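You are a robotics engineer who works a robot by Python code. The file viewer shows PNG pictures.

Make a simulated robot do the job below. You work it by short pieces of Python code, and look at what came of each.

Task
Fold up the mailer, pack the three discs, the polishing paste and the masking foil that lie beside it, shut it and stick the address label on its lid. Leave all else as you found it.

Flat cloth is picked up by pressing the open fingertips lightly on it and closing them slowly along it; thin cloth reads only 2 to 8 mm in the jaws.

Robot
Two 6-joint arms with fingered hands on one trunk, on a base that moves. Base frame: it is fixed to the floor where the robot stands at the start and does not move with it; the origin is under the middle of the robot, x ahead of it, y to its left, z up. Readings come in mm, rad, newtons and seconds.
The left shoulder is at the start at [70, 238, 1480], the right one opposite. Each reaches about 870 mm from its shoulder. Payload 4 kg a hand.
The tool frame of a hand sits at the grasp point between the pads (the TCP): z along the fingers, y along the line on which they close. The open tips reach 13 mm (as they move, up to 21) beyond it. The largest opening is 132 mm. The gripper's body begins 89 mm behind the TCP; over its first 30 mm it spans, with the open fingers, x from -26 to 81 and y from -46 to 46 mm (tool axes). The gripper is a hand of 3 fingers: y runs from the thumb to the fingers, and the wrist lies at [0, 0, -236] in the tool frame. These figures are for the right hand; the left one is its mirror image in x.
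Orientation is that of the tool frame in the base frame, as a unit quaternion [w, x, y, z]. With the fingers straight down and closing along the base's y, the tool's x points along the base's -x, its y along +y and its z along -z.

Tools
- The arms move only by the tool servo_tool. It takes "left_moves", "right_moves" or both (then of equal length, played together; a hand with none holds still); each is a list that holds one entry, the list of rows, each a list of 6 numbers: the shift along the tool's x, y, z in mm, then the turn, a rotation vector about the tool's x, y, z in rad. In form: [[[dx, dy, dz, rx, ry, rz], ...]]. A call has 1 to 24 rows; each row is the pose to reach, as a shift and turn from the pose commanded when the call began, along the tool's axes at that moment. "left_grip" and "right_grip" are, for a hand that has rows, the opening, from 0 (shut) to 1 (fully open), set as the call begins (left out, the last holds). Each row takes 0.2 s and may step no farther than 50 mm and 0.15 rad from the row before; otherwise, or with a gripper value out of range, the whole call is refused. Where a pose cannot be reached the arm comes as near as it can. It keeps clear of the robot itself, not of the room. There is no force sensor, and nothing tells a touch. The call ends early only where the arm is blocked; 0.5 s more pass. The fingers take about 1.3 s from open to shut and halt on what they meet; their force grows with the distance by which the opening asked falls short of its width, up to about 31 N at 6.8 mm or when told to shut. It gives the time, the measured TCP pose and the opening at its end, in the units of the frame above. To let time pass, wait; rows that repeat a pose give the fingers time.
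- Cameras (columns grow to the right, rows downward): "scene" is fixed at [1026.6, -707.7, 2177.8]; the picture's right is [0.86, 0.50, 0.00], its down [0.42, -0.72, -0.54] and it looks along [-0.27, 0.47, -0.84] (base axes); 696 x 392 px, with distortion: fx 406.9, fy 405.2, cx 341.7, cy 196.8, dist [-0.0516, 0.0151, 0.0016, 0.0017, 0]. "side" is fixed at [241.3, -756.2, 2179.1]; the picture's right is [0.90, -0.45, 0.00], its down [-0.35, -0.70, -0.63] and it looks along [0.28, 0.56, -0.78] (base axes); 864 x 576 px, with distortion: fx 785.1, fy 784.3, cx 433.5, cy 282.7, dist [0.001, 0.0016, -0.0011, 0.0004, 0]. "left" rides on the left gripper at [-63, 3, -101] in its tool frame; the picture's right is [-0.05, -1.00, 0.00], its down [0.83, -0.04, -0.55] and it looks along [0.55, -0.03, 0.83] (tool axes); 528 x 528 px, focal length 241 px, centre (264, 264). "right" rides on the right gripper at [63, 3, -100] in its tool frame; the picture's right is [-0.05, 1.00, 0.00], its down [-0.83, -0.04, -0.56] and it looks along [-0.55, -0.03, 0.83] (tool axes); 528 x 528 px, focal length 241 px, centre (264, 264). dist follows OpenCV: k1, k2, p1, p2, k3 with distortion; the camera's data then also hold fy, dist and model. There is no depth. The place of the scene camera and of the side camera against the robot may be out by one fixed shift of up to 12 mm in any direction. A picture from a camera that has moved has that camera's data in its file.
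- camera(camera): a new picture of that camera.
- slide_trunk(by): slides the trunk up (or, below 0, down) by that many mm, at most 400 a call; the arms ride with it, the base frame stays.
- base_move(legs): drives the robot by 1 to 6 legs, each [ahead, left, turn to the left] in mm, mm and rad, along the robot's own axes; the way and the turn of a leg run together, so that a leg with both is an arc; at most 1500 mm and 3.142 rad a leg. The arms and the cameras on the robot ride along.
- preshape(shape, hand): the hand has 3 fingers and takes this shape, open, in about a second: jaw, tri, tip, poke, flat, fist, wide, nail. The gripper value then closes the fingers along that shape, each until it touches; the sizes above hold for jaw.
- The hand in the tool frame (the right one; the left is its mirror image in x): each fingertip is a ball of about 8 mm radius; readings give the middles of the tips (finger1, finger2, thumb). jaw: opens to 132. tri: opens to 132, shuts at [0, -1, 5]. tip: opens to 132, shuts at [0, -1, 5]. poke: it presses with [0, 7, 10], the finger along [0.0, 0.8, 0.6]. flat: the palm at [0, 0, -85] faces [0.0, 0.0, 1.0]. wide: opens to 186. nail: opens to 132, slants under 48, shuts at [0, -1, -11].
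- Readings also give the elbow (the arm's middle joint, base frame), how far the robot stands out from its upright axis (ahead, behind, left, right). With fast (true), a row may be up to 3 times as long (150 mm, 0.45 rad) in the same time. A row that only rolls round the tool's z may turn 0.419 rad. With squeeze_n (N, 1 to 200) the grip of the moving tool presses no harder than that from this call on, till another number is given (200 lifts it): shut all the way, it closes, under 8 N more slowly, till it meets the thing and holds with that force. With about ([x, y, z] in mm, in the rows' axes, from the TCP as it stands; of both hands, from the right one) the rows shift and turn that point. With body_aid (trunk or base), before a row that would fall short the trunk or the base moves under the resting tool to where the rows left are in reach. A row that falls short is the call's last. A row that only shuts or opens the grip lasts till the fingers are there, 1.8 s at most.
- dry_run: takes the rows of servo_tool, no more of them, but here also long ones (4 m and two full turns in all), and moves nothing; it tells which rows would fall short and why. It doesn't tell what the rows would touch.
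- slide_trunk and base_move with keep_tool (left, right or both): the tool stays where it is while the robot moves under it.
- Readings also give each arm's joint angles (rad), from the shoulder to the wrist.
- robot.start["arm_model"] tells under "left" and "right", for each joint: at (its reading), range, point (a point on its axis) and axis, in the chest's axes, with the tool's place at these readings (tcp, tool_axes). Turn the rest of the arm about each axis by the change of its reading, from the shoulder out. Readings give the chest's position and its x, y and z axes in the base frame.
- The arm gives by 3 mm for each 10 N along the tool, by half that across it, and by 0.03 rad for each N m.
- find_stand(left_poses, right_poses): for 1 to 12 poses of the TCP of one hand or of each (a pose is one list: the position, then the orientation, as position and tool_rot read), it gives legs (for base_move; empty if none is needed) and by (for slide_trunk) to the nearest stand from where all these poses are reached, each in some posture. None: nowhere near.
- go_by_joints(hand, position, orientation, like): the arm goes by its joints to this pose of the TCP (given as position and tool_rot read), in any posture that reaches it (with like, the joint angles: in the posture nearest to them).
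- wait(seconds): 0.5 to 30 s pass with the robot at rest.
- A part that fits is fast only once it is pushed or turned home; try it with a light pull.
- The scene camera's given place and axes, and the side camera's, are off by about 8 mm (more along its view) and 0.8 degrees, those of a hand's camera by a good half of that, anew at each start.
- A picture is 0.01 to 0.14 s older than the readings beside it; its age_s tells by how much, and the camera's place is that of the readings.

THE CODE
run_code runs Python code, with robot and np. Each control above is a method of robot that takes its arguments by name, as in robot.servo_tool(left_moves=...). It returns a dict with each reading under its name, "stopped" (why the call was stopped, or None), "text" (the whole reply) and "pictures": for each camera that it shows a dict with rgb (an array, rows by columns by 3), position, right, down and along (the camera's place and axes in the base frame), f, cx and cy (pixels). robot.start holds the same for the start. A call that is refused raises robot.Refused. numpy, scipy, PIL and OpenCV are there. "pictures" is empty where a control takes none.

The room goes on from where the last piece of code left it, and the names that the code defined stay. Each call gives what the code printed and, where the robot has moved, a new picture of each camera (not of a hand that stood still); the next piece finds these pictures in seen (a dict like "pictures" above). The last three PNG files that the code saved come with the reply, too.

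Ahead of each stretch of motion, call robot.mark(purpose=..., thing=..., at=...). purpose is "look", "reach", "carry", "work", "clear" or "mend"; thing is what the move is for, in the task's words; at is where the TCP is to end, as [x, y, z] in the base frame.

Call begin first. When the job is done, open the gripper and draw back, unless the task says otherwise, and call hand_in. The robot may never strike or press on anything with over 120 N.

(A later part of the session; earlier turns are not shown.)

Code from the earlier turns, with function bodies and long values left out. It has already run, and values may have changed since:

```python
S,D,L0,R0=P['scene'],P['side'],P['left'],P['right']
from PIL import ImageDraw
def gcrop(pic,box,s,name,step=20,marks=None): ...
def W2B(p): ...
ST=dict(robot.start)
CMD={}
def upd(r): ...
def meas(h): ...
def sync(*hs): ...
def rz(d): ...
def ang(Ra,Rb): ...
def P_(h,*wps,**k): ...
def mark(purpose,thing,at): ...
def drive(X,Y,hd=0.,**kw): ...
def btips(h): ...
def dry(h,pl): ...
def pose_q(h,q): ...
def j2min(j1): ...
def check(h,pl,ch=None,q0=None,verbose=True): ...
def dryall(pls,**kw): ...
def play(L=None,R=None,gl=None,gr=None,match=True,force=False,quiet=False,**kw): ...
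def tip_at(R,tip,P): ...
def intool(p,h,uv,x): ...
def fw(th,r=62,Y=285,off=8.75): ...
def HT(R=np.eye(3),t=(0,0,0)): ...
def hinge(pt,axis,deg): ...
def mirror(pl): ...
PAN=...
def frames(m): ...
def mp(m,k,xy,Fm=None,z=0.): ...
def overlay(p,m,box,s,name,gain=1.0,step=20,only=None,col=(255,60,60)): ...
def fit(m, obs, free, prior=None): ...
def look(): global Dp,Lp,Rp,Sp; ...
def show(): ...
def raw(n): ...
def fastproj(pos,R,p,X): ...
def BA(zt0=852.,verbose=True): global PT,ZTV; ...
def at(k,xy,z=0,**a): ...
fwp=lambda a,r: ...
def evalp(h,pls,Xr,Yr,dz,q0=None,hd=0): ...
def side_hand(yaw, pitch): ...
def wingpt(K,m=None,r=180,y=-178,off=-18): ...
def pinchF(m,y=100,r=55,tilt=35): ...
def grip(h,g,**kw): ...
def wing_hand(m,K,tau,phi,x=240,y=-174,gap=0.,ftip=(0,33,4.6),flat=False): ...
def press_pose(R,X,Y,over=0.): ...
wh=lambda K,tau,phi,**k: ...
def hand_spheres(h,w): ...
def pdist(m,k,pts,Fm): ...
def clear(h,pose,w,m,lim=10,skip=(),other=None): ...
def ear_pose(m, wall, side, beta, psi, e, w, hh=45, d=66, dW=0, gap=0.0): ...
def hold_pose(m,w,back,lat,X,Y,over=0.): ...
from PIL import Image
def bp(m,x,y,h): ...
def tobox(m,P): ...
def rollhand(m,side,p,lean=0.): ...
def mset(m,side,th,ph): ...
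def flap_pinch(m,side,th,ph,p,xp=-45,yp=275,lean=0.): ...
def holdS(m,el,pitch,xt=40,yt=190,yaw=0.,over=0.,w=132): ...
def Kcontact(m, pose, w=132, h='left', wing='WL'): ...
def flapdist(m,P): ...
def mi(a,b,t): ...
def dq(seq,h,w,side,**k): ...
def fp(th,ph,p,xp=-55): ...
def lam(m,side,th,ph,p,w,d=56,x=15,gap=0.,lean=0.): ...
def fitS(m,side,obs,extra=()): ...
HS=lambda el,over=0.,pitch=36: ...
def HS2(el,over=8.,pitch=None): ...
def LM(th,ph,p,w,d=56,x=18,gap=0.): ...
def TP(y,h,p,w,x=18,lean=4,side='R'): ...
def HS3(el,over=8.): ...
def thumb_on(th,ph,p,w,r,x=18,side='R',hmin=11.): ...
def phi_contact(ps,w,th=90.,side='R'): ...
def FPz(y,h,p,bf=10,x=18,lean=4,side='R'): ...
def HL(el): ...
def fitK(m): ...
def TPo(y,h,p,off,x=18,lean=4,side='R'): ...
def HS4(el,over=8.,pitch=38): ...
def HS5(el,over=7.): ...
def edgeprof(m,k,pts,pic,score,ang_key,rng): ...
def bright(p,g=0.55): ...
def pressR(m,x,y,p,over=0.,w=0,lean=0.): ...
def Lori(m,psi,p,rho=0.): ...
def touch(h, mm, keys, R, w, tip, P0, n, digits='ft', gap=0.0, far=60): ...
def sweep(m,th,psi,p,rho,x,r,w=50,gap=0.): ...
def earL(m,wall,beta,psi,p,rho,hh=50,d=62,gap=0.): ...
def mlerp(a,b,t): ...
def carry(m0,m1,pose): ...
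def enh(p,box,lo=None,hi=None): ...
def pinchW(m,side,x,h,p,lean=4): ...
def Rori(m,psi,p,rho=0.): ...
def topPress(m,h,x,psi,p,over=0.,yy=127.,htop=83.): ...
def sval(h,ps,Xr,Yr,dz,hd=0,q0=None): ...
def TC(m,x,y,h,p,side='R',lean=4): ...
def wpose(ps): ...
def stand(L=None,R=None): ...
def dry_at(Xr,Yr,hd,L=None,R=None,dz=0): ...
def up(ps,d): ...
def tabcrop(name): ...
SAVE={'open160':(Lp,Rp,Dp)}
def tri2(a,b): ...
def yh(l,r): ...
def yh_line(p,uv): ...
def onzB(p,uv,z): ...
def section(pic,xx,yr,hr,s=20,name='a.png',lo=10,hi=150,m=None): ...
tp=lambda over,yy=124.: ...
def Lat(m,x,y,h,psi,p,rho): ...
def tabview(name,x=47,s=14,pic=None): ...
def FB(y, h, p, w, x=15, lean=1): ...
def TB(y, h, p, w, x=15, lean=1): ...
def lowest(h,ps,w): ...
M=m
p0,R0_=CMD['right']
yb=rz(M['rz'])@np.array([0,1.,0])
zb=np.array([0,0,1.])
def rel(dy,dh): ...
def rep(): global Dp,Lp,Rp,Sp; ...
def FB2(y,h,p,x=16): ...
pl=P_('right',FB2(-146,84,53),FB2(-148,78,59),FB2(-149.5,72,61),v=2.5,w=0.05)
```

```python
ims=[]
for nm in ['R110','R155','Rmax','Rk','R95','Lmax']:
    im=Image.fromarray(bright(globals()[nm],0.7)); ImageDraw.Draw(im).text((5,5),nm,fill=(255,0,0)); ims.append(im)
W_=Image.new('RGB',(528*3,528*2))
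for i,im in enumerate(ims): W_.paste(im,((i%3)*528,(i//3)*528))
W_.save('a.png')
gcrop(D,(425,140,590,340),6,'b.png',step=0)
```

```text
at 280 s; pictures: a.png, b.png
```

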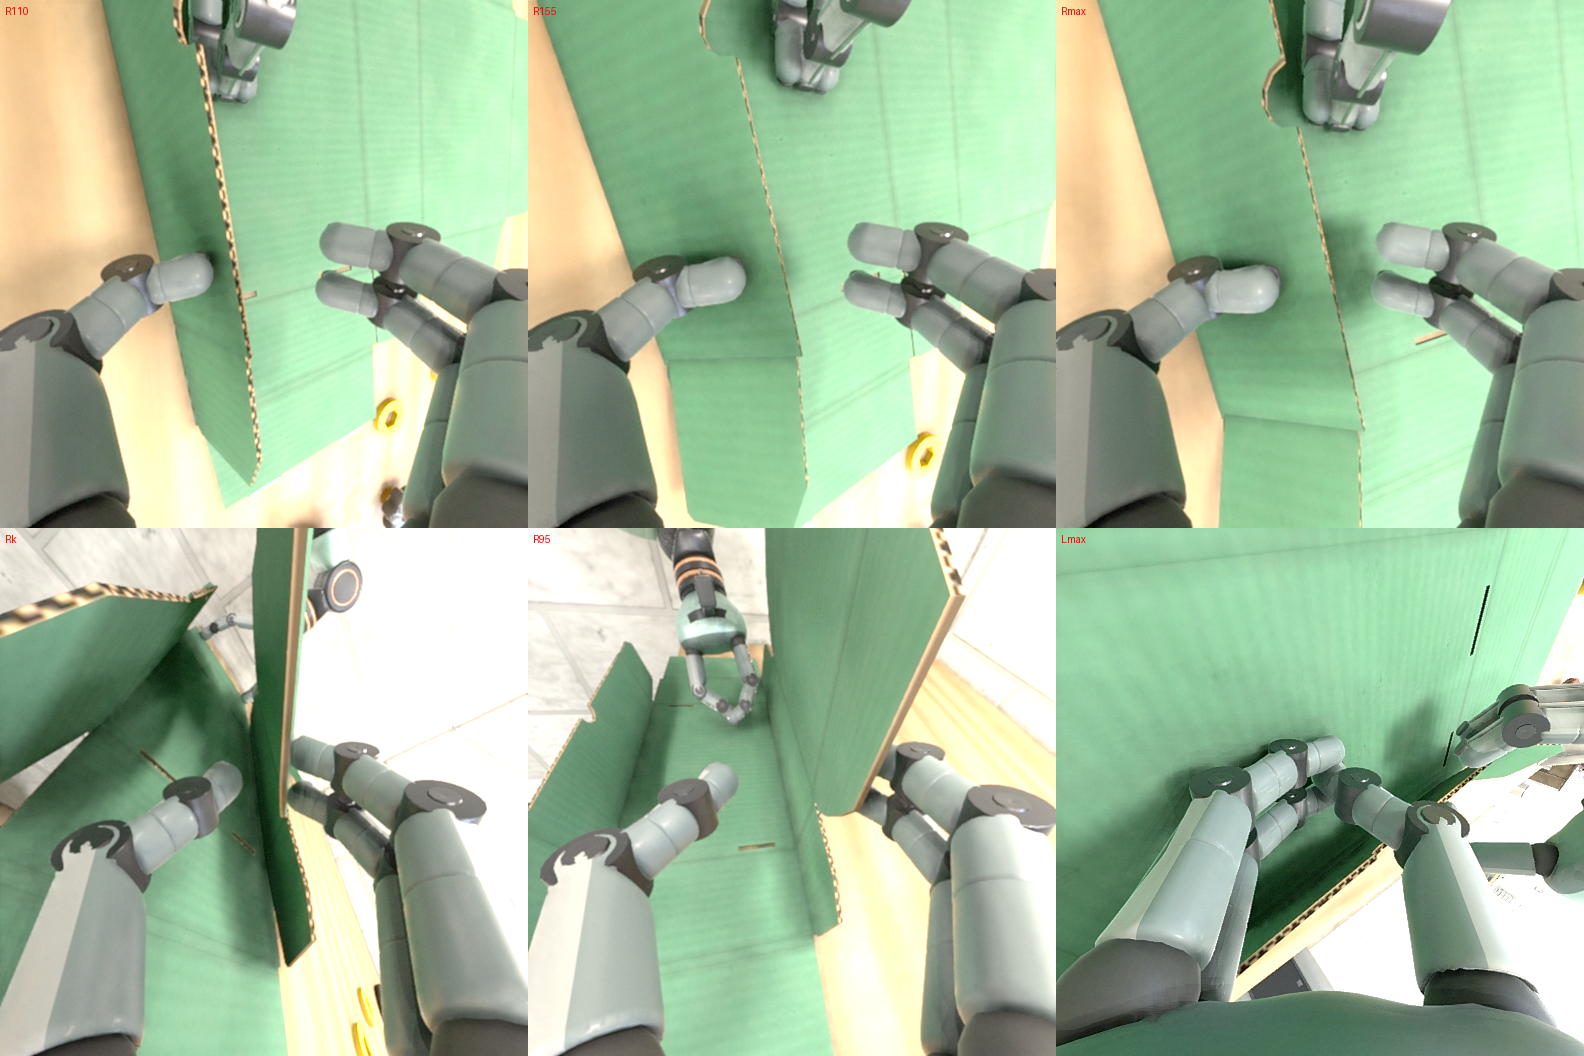

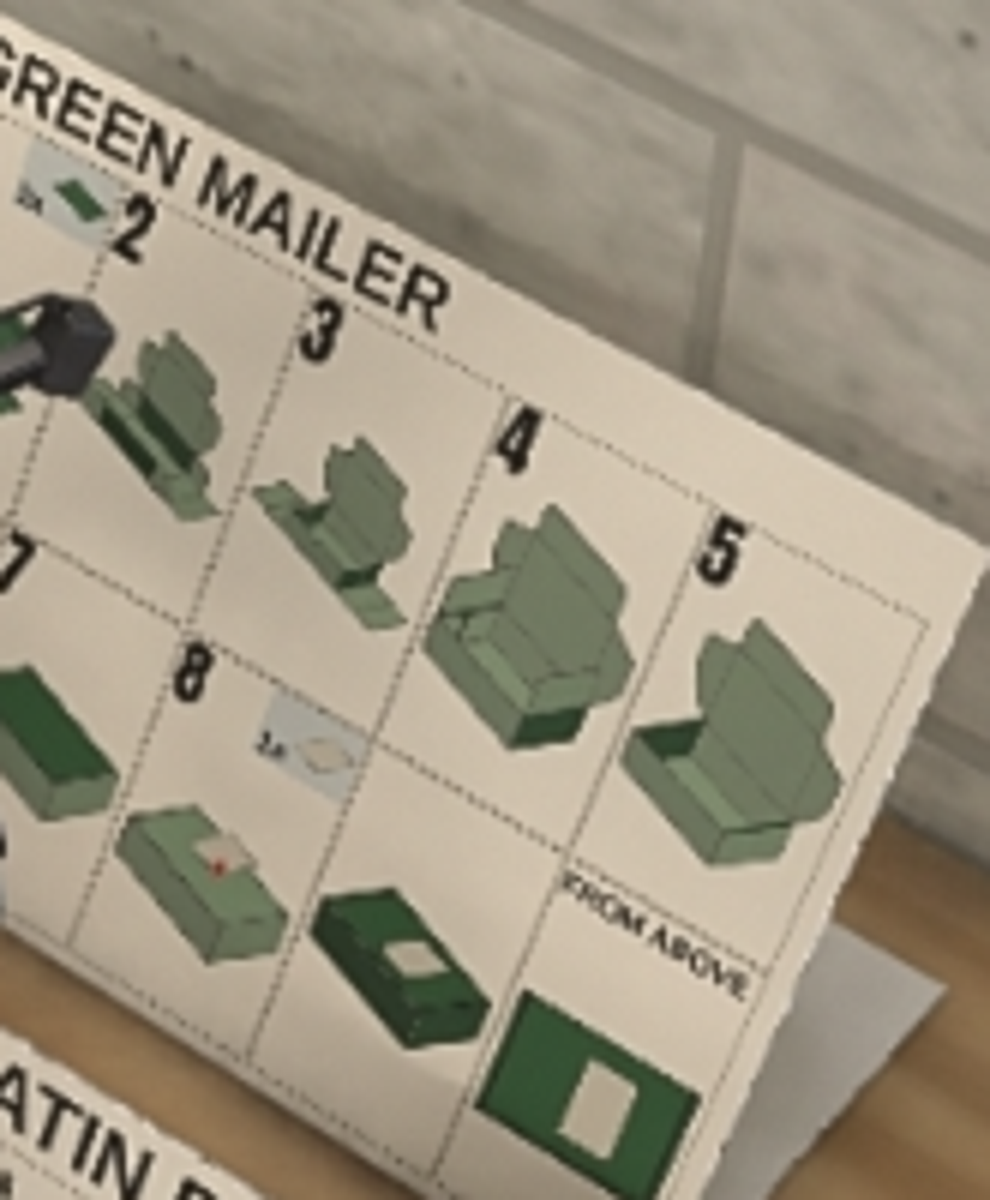

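```python
pl=P_('right',FB2(-154,70,61),FB2(-158,66,61),v=2)
mark('work','mailer',pl[-1][0])
play(R=pl)
rep(); SAVE['q4']=(Lp,Rp,Dp)
section(Rp,84,(-175,-125),(55,100),18,'a.png')
gcrop(bright(Lp),(0,0,300,300),3,'b.png',step=40)
overlay(Dp,M,(90,150,330,390),4.2,'c.png',gain=1.6)
```

```text
left p [450.2 137.8 867.8] cmd-meas [ 0.7  2.  -2.7] dang 0.6 w 0.0 q [0.38, -0.038, 0.0, 0.649, 1.168, -0.771, -2.028]
right p [438.3  -0.2 929.6] cmd-meas [ -2.2  10.  -11.6] dang 0.4 w 4.4 q [0.588, -0.077, 0.0, 0.777, 0.449, -1.391, -1.705]
chest [-131.3   77.6 1479.6] [0.11, -0.08, 0.26]
[[5.2, -175.0, 76.3], [29.3, -170.5, 76.3], [17.1, -186.5, 68.8]] [[12.0, 3.5, 2.1], [-12.1, 7.3, 4.8], [0.2, -10.3, 3.3]] 4.4
at 282 s; pictures: scene, right, side, a.png, b.png, c.png
```

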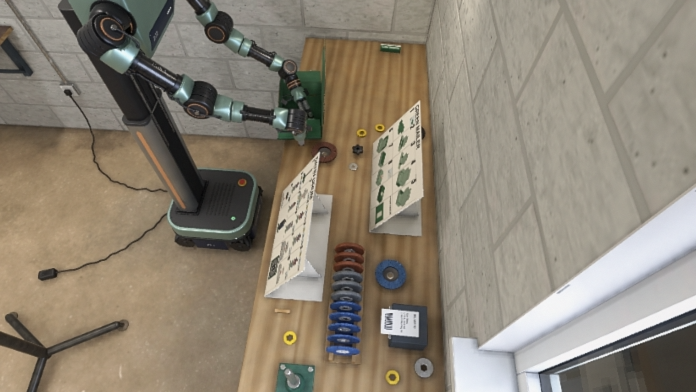

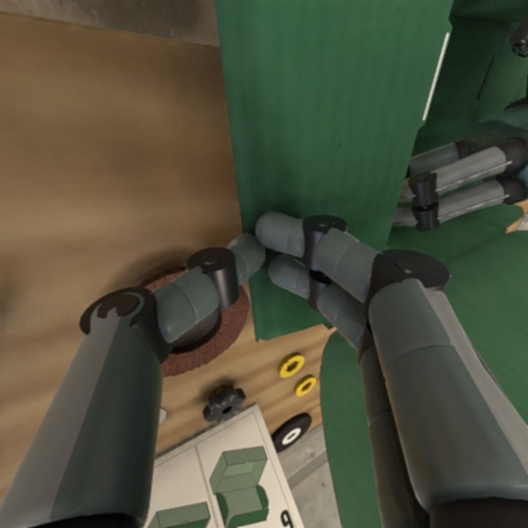

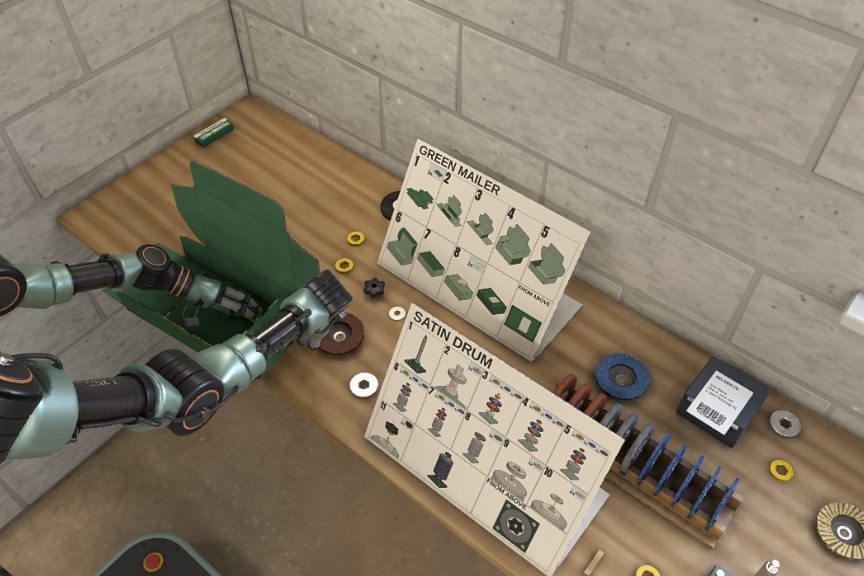

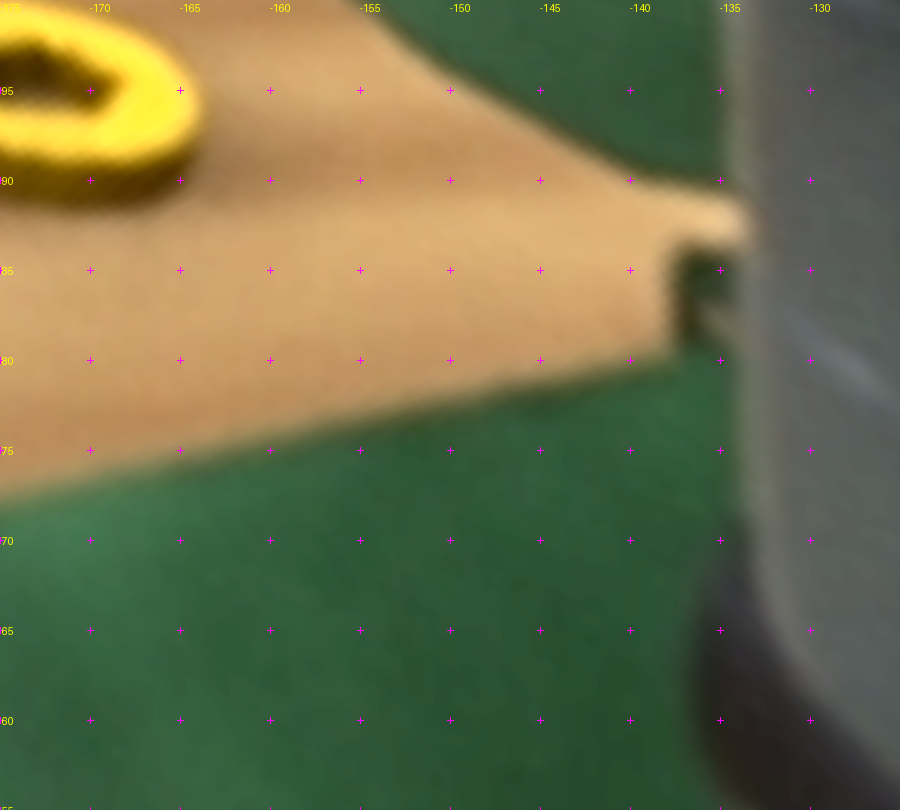

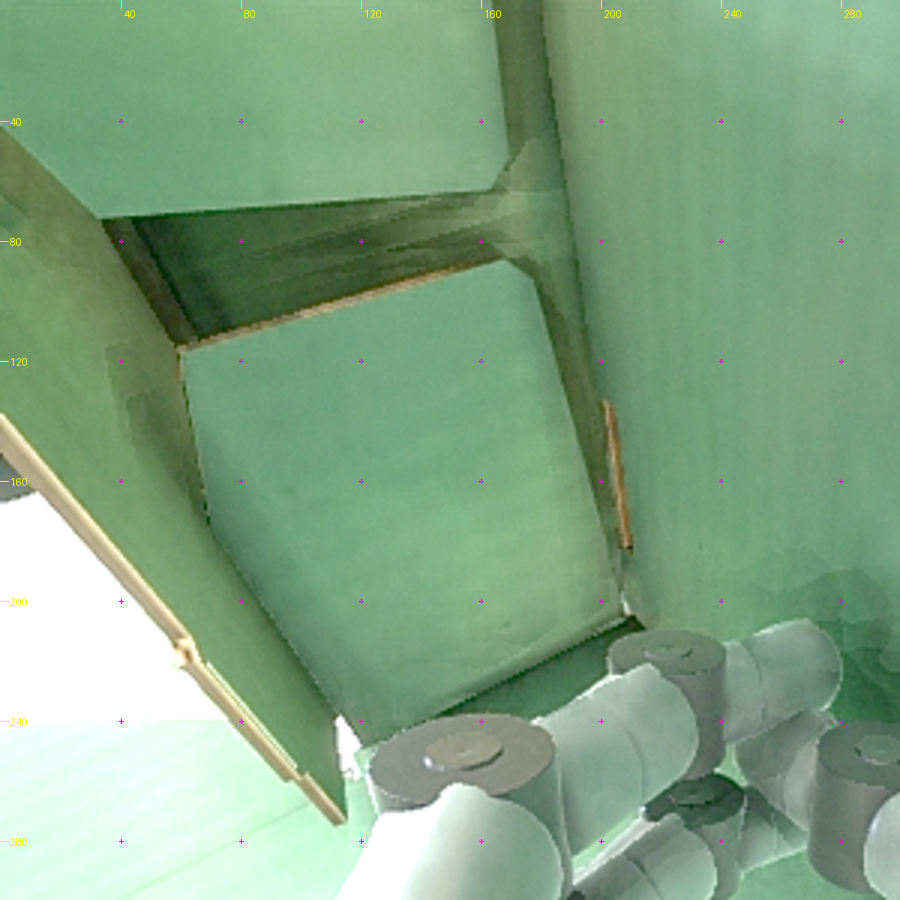

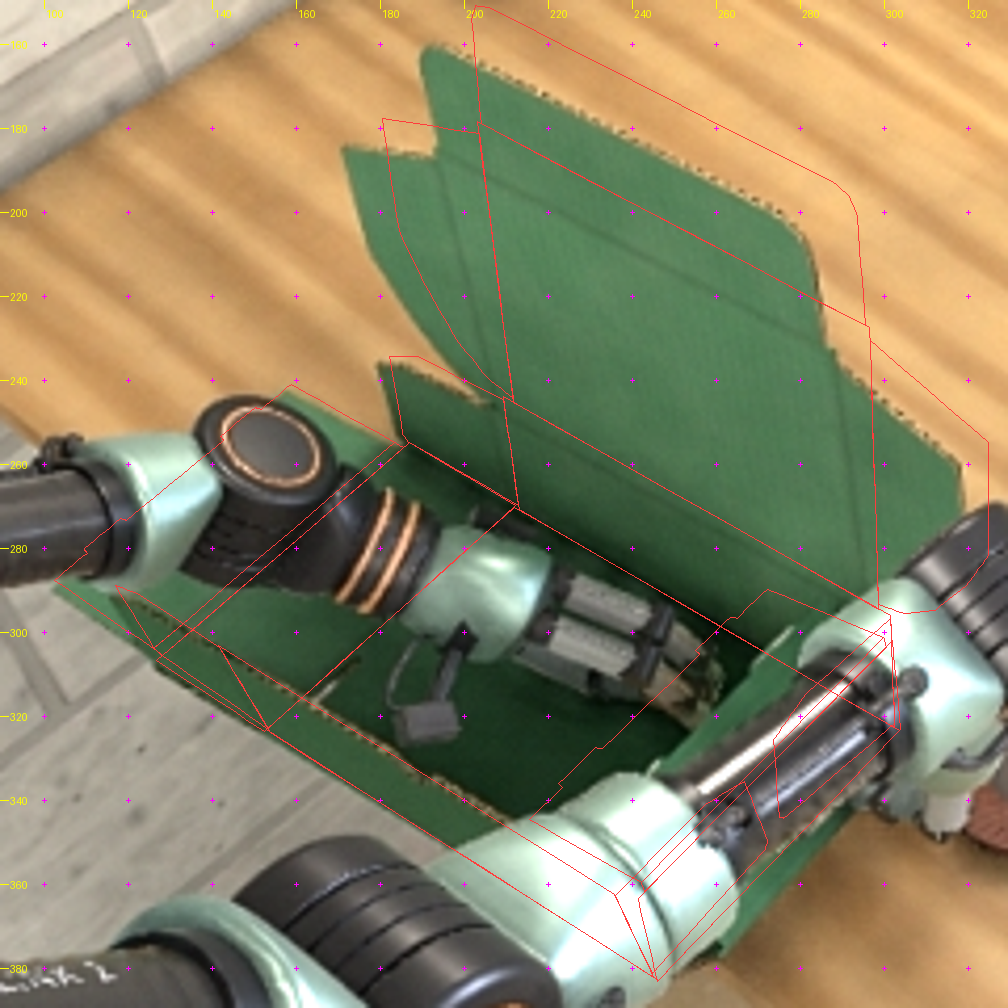

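```python
section(Rp,84,(-195,-150),(50,85),21,'a.png')
gcrop(bright(Rp),(180,0,460,380),2.6,'b.png',step=20)
print('cam',tobox(M,W2B(Rp['position'])))
```

```text
cam [ -45.7 -222.2  160.8]
at 282 s; pictures: a.png, b.png
```

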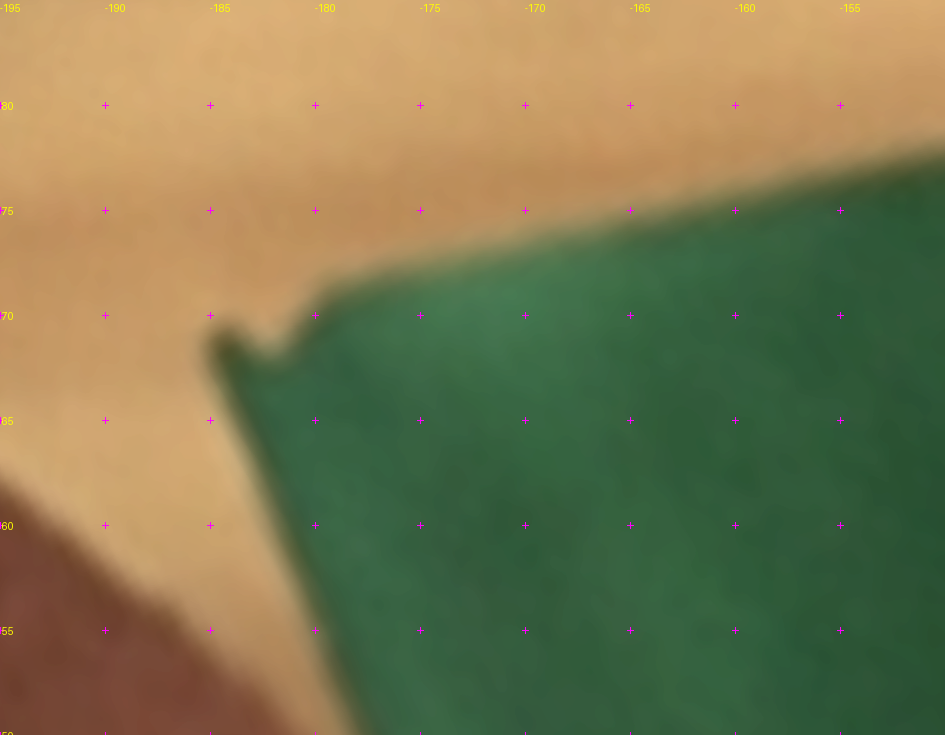

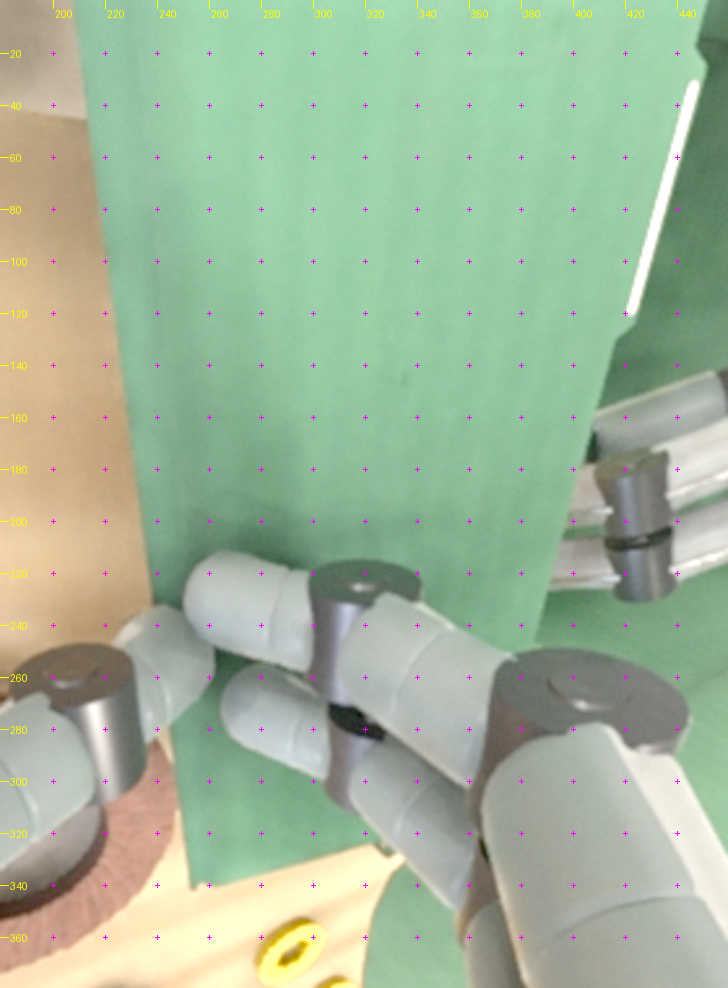

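```python
pl=P_('right',FB2(-153.5,62,61),v=1.6)
mark('work','mailer',pl[-1][0])
play(R=pl)
rep(); SAVE['q5']=(Lp,Rp,Dp)
section(Rp,84,(-195,-150),(50,85),21,'a.png')
gcrop(bright(Lp),(0,0,300,300),3,'b.png',step=40)
overlay(Dp,M,(90,150,330,390),4.2,'c.png',gain=1.6)
```

```text
left p [450.7 137.8 867.9] cmd-meas [ 0.1  2.  -2.8] dang 0.6 w 0.0 q [0.382, -0.038, 0.0, 0.644, 1.171, -0.771, -2.032]
right p [439.7   6.2 928.9] cmd-meas [ -4.1   8.1 -14.9] dang 1.3 w 6.9 q [0.606, -0.079, 0.0, 0.735, 0.473, -1.37, -1.723]
chest [-130.9   78.  1479.6] [0.1, -0.06, 0.25]
[[7.5, -153.6, 78.8], [30.9, -164.2, 76.5], [19.2, -181.3, 66.4]] [[11.7, 18.2, 7.1], [-11.7, 7.7, 4.2], [0.2, -12.1, 4.1]] 6.9
at 284 s; pictures: scene, right, side, a.png, b.png, c.png
```

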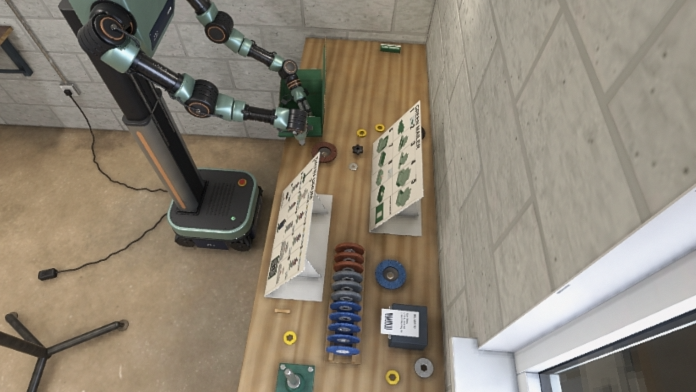

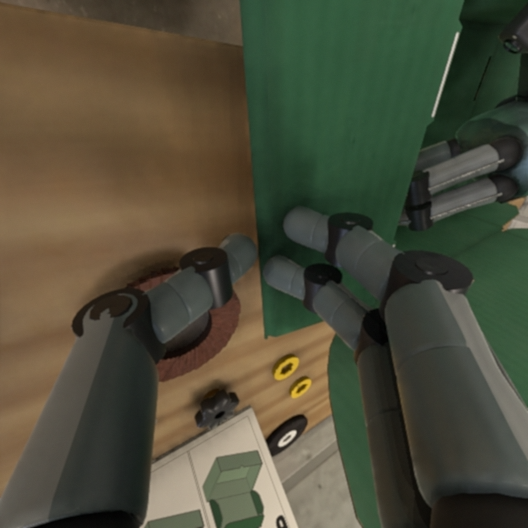

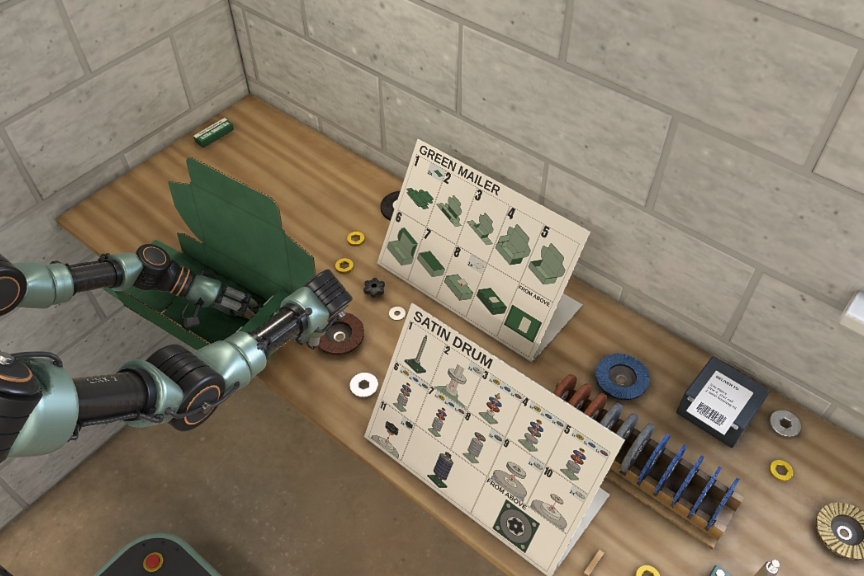

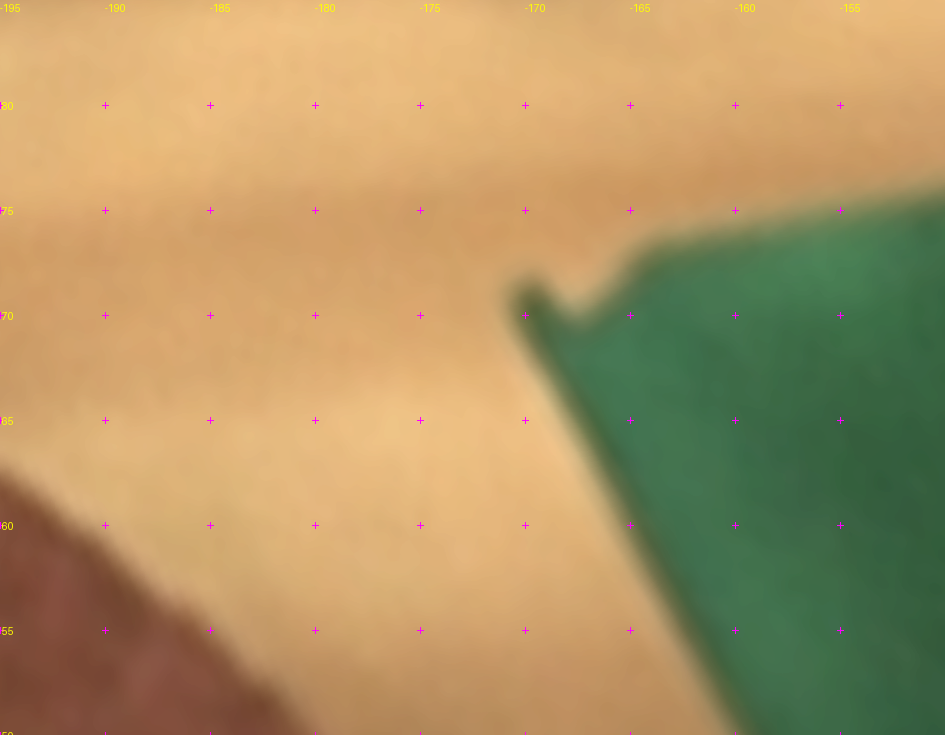

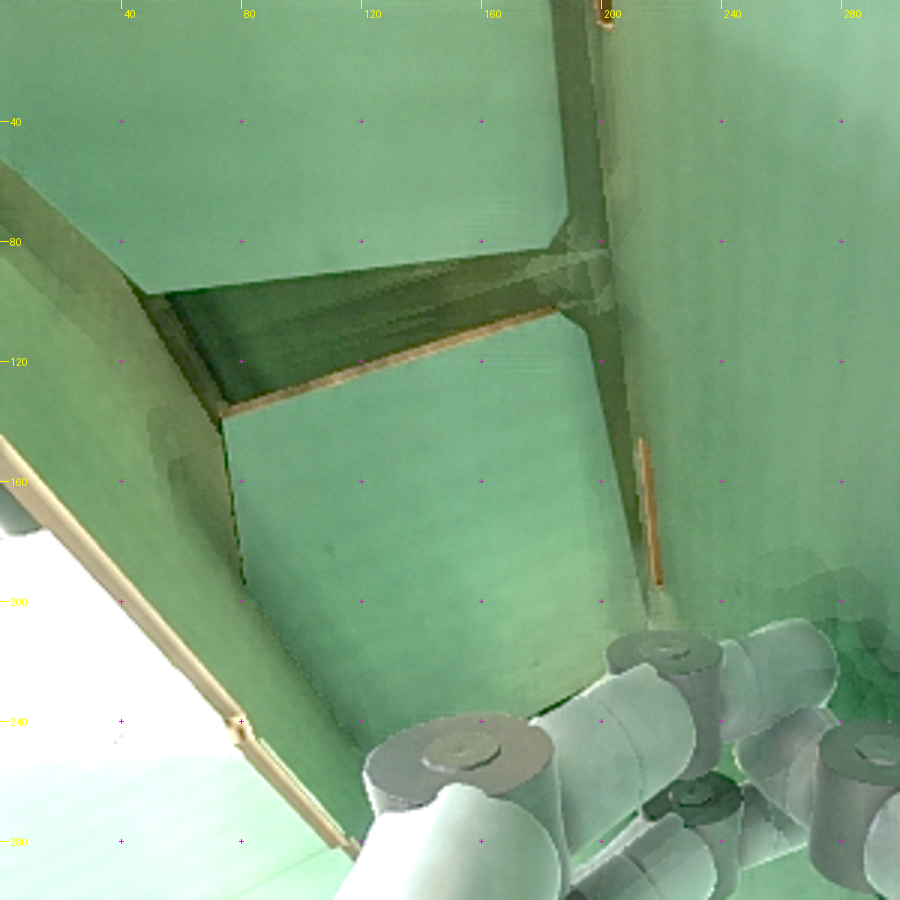

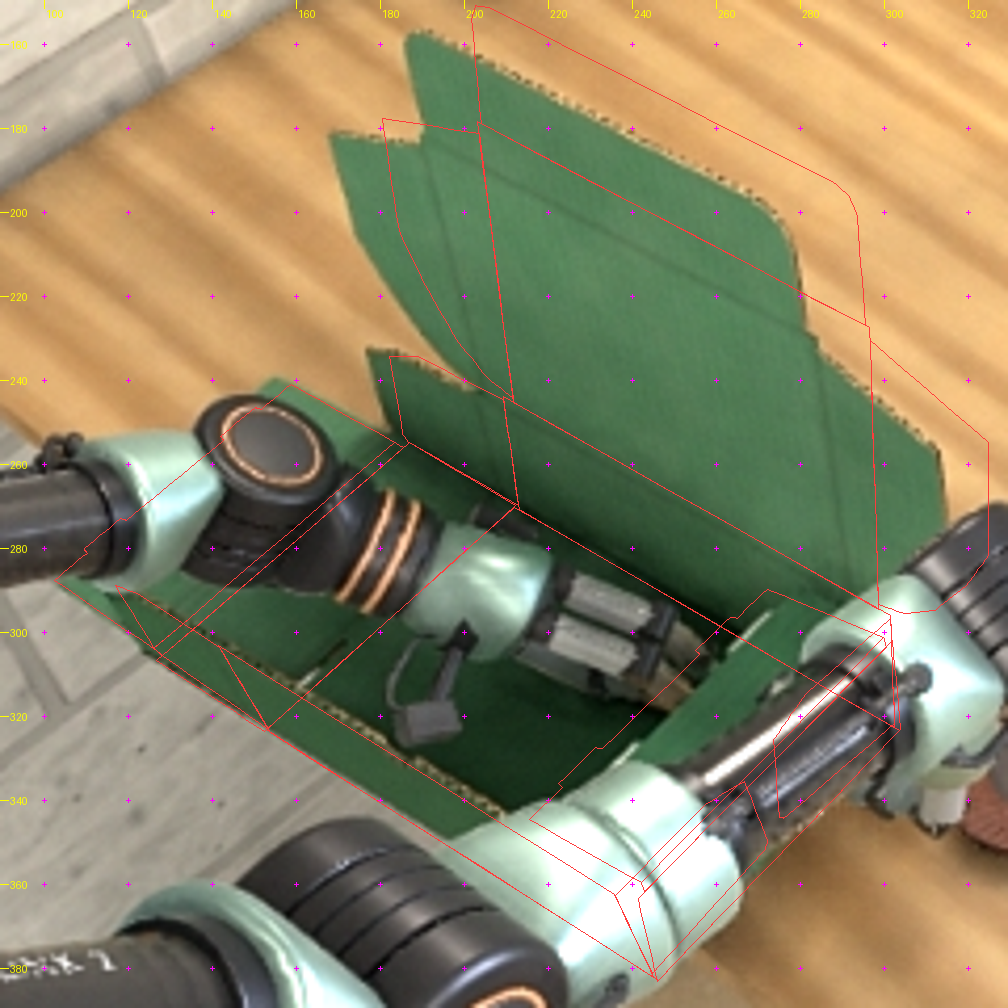

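```python
obs=[(Dp,'IL',(83,293.5),(154.8,239)),(Dp,'eKL',(149,214),(177,232.5)),(Dp,'WL',(312,191),(168,181)),(Dp,'tuck',(342,119.5),(190,183.3)),(Dp,'WR',(312,-191),(313,255.5)),(Dp,'base',(-35,126.5),(171.5,302.2)),(Dp,'eFL',(-149,214),(113.5,289))]
M=fit(dict(M,K=86.5,F=86.5,SR=59,spR=76,IR=33),obs,['x','y','rz','K'])
print(np.round([tobox(M,t) for t in btips('right')],1))
def FB3(y,h,p,x=None):
    R=rollhand(M,'R',p,1); return tip_at(R,(0,17.5,7),bp(M,xf if x is None else x,y,h)),R
c=tobox(M,CMD['right'][0]+CMD['right'][1]@np.array([0,17.5,7])); xf=c[0]; print(c, np.degrees(ang(CMD['right'][1],rollhand(M,'R',61,1))))
overlay(Lp,M,(0,0,300,300),3,'b.png',gain=2.5,step=40,only=['base','eKR','eFR','IR'])
```

```text
{'x': 409.1, 'y': 188.3, 'rz': 6.5, 'K': 87.2} res [ 0.1 -0.3 -0.7  0.7 -0.7 -0.4 -0.1 -0.9  0.9  0.7 -0.4  2.5  1.1 -2.7]
[[  -1.6 -164.9   78.8]
 [  21.6 -175.9   76.5]
 [   9.5 -192.8   66.4]]
[   7.1 -157.2   63.4] 1.1224208271875344
at 284 s; pictures: b.png
```

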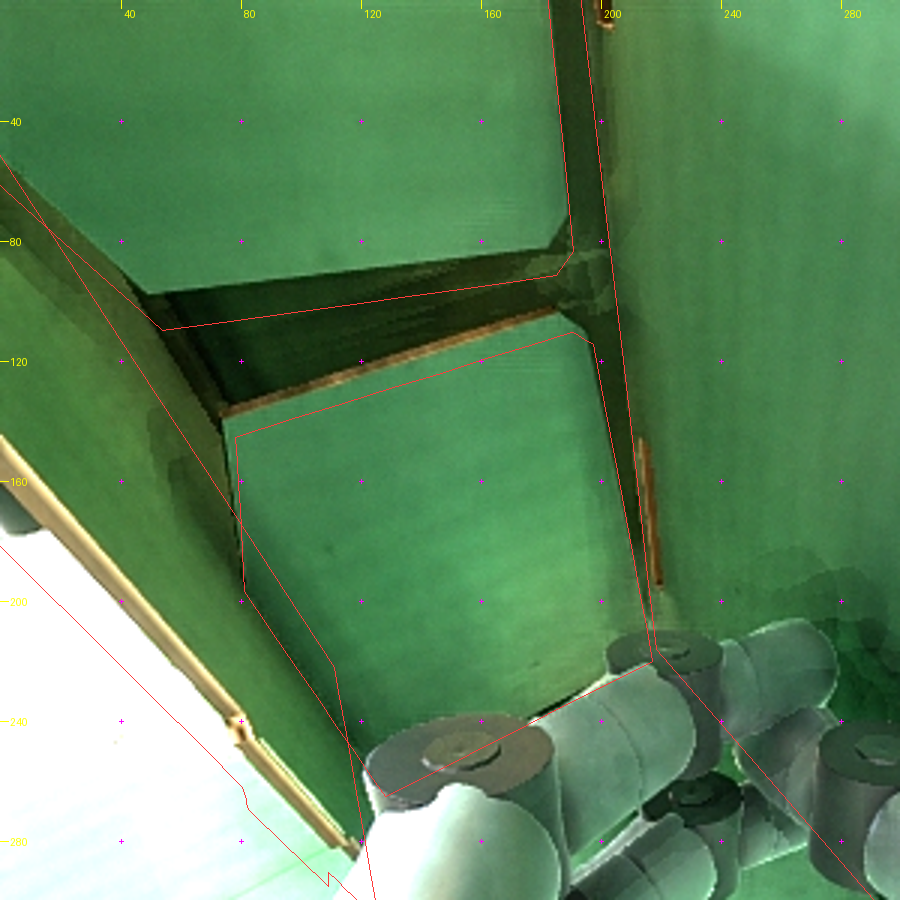

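```python
import inspect, time
rep()
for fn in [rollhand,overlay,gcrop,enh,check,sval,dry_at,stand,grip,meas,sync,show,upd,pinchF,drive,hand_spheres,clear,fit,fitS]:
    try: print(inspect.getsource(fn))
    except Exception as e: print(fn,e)
print(PAN)
Image.fromarray(Lp['rgb']).resize((1056,1056),Image.LANCZOS).save('a.png')
Image.fromarray(Rp['rgb']).resize((1056,1056),Image.LANCZOS).save('b.png')
Image.fromarray(Dp['rgb']).resize((1296,864),Image.LANCZOS).save('c.png')
```

```text
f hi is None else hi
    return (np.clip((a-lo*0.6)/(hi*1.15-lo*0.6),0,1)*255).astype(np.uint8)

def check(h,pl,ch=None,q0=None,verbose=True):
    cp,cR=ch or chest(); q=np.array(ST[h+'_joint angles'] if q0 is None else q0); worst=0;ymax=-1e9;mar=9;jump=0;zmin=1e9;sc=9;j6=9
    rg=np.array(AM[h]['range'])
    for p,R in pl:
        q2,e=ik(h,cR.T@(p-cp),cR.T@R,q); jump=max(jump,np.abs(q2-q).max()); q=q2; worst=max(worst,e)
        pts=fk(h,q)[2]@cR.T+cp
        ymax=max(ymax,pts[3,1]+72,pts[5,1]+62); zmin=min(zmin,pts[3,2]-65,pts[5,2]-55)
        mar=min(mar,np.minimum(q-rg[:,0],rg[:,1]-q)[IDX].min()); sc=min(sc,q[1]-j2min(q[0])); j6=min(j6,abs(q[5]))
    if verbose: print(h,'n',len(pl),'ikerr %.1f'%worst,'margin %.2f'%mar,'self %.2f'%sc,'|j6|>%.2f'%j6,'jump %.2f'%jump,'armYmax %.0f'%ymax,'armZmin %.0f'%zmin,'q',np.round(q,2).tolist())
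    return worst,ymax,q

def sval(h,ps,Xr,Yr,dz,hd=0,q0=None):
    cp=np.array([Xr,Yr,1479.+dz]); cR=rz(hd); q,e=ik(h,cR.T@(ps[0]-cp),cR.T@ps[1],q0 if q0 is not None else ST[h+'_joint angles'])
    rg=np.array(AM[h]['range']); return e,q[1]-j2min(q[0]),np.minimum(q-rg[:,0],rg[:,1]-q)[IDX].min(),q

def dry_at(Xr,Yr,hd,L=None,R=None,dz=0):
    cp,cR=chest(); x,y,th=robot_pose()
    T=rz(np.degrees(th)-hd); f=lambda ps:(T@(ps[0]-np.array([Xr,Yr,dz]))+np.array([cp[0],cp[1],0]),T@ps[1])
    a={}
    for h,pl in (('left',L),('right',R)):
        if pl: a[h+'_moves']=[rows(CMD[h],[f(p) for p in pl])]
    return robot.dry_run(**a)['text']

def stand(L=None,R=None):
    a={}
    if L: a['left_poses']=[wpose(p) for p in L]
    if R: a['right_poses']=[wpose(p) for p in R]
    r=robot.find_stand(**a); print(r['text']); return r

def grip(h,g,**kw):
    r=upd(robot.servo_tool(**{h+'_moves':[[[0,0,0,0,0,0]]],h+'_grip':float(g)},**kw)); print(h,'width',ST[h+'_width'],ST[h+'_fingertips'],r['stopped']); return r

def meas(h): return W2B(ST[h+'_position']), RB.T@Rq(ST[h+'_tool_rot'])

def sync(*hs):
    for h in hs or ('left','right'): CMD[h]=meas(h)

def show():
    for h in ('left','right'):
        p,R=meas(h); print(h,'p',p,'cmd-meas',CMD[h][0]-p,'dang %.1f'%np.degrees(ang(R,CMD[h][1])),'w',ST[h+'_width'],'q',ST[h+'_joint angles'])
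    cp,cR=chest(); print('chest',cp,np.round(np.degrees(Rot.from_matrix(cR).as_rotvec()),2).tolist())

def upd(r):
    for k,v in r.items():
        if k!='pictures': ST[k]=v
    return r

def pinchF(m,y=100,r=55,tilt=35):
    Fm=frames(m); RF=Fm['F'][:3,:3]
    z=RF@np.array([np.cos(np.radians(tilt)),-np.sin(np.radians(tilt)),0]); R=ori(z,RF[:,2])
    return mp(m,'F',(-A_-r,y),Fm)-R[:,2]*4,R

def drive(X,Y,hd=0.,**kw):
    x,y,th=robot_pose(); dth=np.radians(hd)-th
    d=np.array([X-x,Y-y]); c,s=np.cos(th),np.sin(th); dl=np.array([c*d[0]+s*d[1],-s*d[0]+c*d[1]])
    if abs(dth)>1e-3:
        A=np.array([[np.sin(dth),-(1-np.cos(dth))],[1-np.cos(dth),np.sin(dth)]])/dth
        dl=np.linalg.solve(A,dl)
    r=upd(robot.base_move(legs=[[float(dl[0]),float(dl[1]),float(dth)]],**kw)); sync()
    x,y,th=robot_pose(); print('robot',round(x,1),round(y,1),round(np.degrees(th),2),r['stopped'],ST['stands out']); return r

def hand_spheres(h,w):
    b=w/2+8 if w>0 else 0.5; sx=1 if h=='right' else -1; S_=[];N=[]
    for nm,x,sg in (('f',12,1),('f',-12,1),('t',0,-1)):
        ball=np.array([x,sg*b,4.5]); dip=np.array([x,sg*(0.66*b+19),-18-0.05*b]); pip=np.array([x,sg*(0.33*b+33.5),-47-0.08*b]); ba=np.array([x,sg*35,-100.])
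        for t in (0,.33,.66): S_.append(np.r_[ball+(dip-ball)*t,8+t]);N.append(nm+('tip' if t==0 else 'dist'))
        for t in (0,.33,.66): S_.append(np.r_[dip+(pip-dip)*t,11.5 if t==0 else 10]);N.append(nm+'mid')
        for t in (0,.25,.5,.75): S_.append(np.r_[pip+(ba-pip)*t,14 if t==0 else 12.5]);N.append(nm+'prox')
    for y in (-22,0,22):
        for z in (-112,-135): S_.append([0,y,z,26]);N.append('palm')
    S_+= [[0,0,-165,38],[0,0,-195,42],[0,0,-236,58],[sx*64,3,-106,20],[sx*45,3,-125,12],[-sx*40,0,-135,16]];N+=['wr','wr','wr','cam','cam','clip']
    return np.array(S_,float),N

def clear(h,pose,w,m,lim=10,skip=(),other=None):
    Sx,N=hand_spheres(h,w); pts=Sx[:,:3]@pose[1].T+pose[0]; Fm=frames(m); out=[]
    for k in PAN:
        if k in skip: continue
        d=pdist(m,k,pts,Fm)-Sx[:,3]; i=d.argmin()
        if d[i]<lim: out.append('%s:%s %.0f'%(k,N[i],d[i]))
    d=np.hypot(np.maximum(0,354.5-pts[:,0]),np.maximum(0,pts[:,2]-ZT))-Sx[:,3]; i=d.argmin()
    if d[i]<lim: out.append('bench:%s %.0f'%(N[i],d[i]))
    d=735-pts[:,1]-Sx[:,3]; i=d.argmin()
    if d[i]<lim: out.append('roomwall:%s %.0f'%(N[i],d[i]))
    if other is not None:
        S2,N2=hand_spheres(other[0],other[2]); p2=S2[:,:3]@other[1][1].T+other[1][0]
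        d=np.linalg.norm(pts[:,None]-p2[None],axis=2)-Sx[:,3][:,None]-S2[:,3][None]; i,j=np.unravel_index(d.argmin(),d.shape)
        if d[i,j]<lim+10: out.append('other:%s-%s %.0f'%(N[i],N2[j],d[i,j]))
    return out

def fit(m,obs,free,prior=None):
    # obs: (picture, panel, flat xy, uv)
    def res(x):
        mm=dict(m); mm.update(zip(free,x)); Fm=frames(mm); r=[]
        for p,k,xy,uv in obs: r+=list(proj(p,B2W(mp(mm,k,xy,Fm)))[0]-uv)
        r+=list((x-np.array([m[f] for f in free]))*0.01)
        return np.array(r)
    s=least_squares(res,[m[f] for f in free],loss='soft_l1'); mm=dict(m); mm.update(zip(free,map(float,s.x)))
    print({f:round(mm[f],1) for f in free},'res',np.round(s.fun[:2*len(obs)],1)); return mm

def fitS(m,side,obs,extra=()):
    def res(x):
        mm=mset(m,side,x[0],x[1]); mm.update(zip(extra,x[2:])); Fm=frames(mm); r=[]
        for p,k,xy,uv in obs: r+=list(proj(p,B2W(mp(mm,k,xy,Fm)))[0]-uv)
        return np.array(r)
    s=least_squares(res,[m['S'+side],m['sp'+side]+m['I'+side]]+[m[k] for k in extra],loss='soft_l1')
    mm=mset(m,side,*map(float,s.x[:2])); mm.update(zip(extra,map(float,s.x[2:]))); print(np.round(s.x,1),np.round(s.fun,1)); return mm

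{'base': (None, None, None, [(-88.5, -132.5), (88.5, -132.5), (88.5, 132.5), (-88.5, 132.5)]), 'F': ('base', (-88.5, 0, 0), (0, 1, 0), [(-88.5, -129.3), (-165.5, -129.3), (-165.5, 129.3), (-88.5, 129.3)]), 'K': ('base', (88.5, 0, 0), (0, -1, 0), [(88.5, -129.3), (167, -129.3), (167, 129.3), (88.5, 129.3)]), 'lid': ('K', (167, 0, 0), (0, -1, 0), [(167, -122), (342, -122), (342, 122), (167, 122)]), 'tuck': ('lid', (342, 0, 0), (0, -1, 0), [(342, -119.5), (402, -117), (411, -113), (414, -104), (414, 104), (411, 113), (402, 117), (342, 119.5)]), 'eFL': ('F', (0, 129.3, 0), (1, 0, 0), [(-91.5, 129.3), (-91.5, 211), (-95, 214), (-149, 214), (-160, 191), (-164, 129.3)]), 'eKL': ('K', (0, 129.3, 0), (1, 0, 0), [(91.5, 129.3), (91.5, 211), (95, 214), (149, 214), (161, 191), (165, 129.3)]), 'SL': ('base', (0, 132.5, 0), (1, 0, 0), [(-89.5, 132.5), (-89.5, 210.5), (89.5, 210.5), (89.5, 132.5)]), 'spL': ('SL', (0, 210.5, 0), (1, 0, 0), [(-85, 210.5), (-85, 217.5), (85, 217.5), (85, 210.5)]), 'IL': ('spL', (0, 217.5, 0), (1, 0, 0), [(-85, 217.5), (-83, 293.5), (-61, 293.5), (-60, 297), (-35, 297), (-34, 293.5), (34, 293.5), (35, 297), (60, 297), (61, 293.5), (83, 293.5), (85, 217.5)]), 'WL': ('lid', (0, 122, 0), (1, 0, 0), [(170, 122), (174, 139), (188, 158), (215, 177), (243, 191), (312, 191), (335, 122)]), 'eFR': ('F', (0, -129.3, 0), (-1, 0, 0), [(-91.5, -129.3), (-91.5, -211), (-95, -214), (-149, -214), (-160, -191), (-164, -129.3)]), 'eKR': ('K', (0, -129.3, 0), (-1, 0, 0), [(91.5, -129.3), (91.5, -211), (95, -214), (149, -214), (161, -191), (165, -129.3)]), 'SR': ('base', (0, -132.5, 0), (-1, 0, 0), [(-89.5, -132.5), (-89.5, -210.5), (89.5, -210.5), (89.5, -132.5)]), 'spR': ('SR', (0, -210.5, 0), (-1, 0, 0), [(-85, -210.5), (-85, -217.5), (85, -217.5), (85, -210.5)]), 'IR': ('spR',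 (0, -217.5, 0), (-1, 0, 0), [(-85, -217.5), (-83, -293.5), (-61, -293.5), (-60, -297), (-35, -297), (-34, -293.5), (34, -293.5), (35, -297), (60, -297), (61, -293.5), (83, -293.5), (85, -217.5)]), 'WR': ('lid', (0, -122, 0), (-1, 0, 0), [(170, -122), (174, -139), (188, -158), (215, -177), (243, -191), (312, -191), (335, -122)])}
at 287 s; pictures: a.png, b.png, c.png
```

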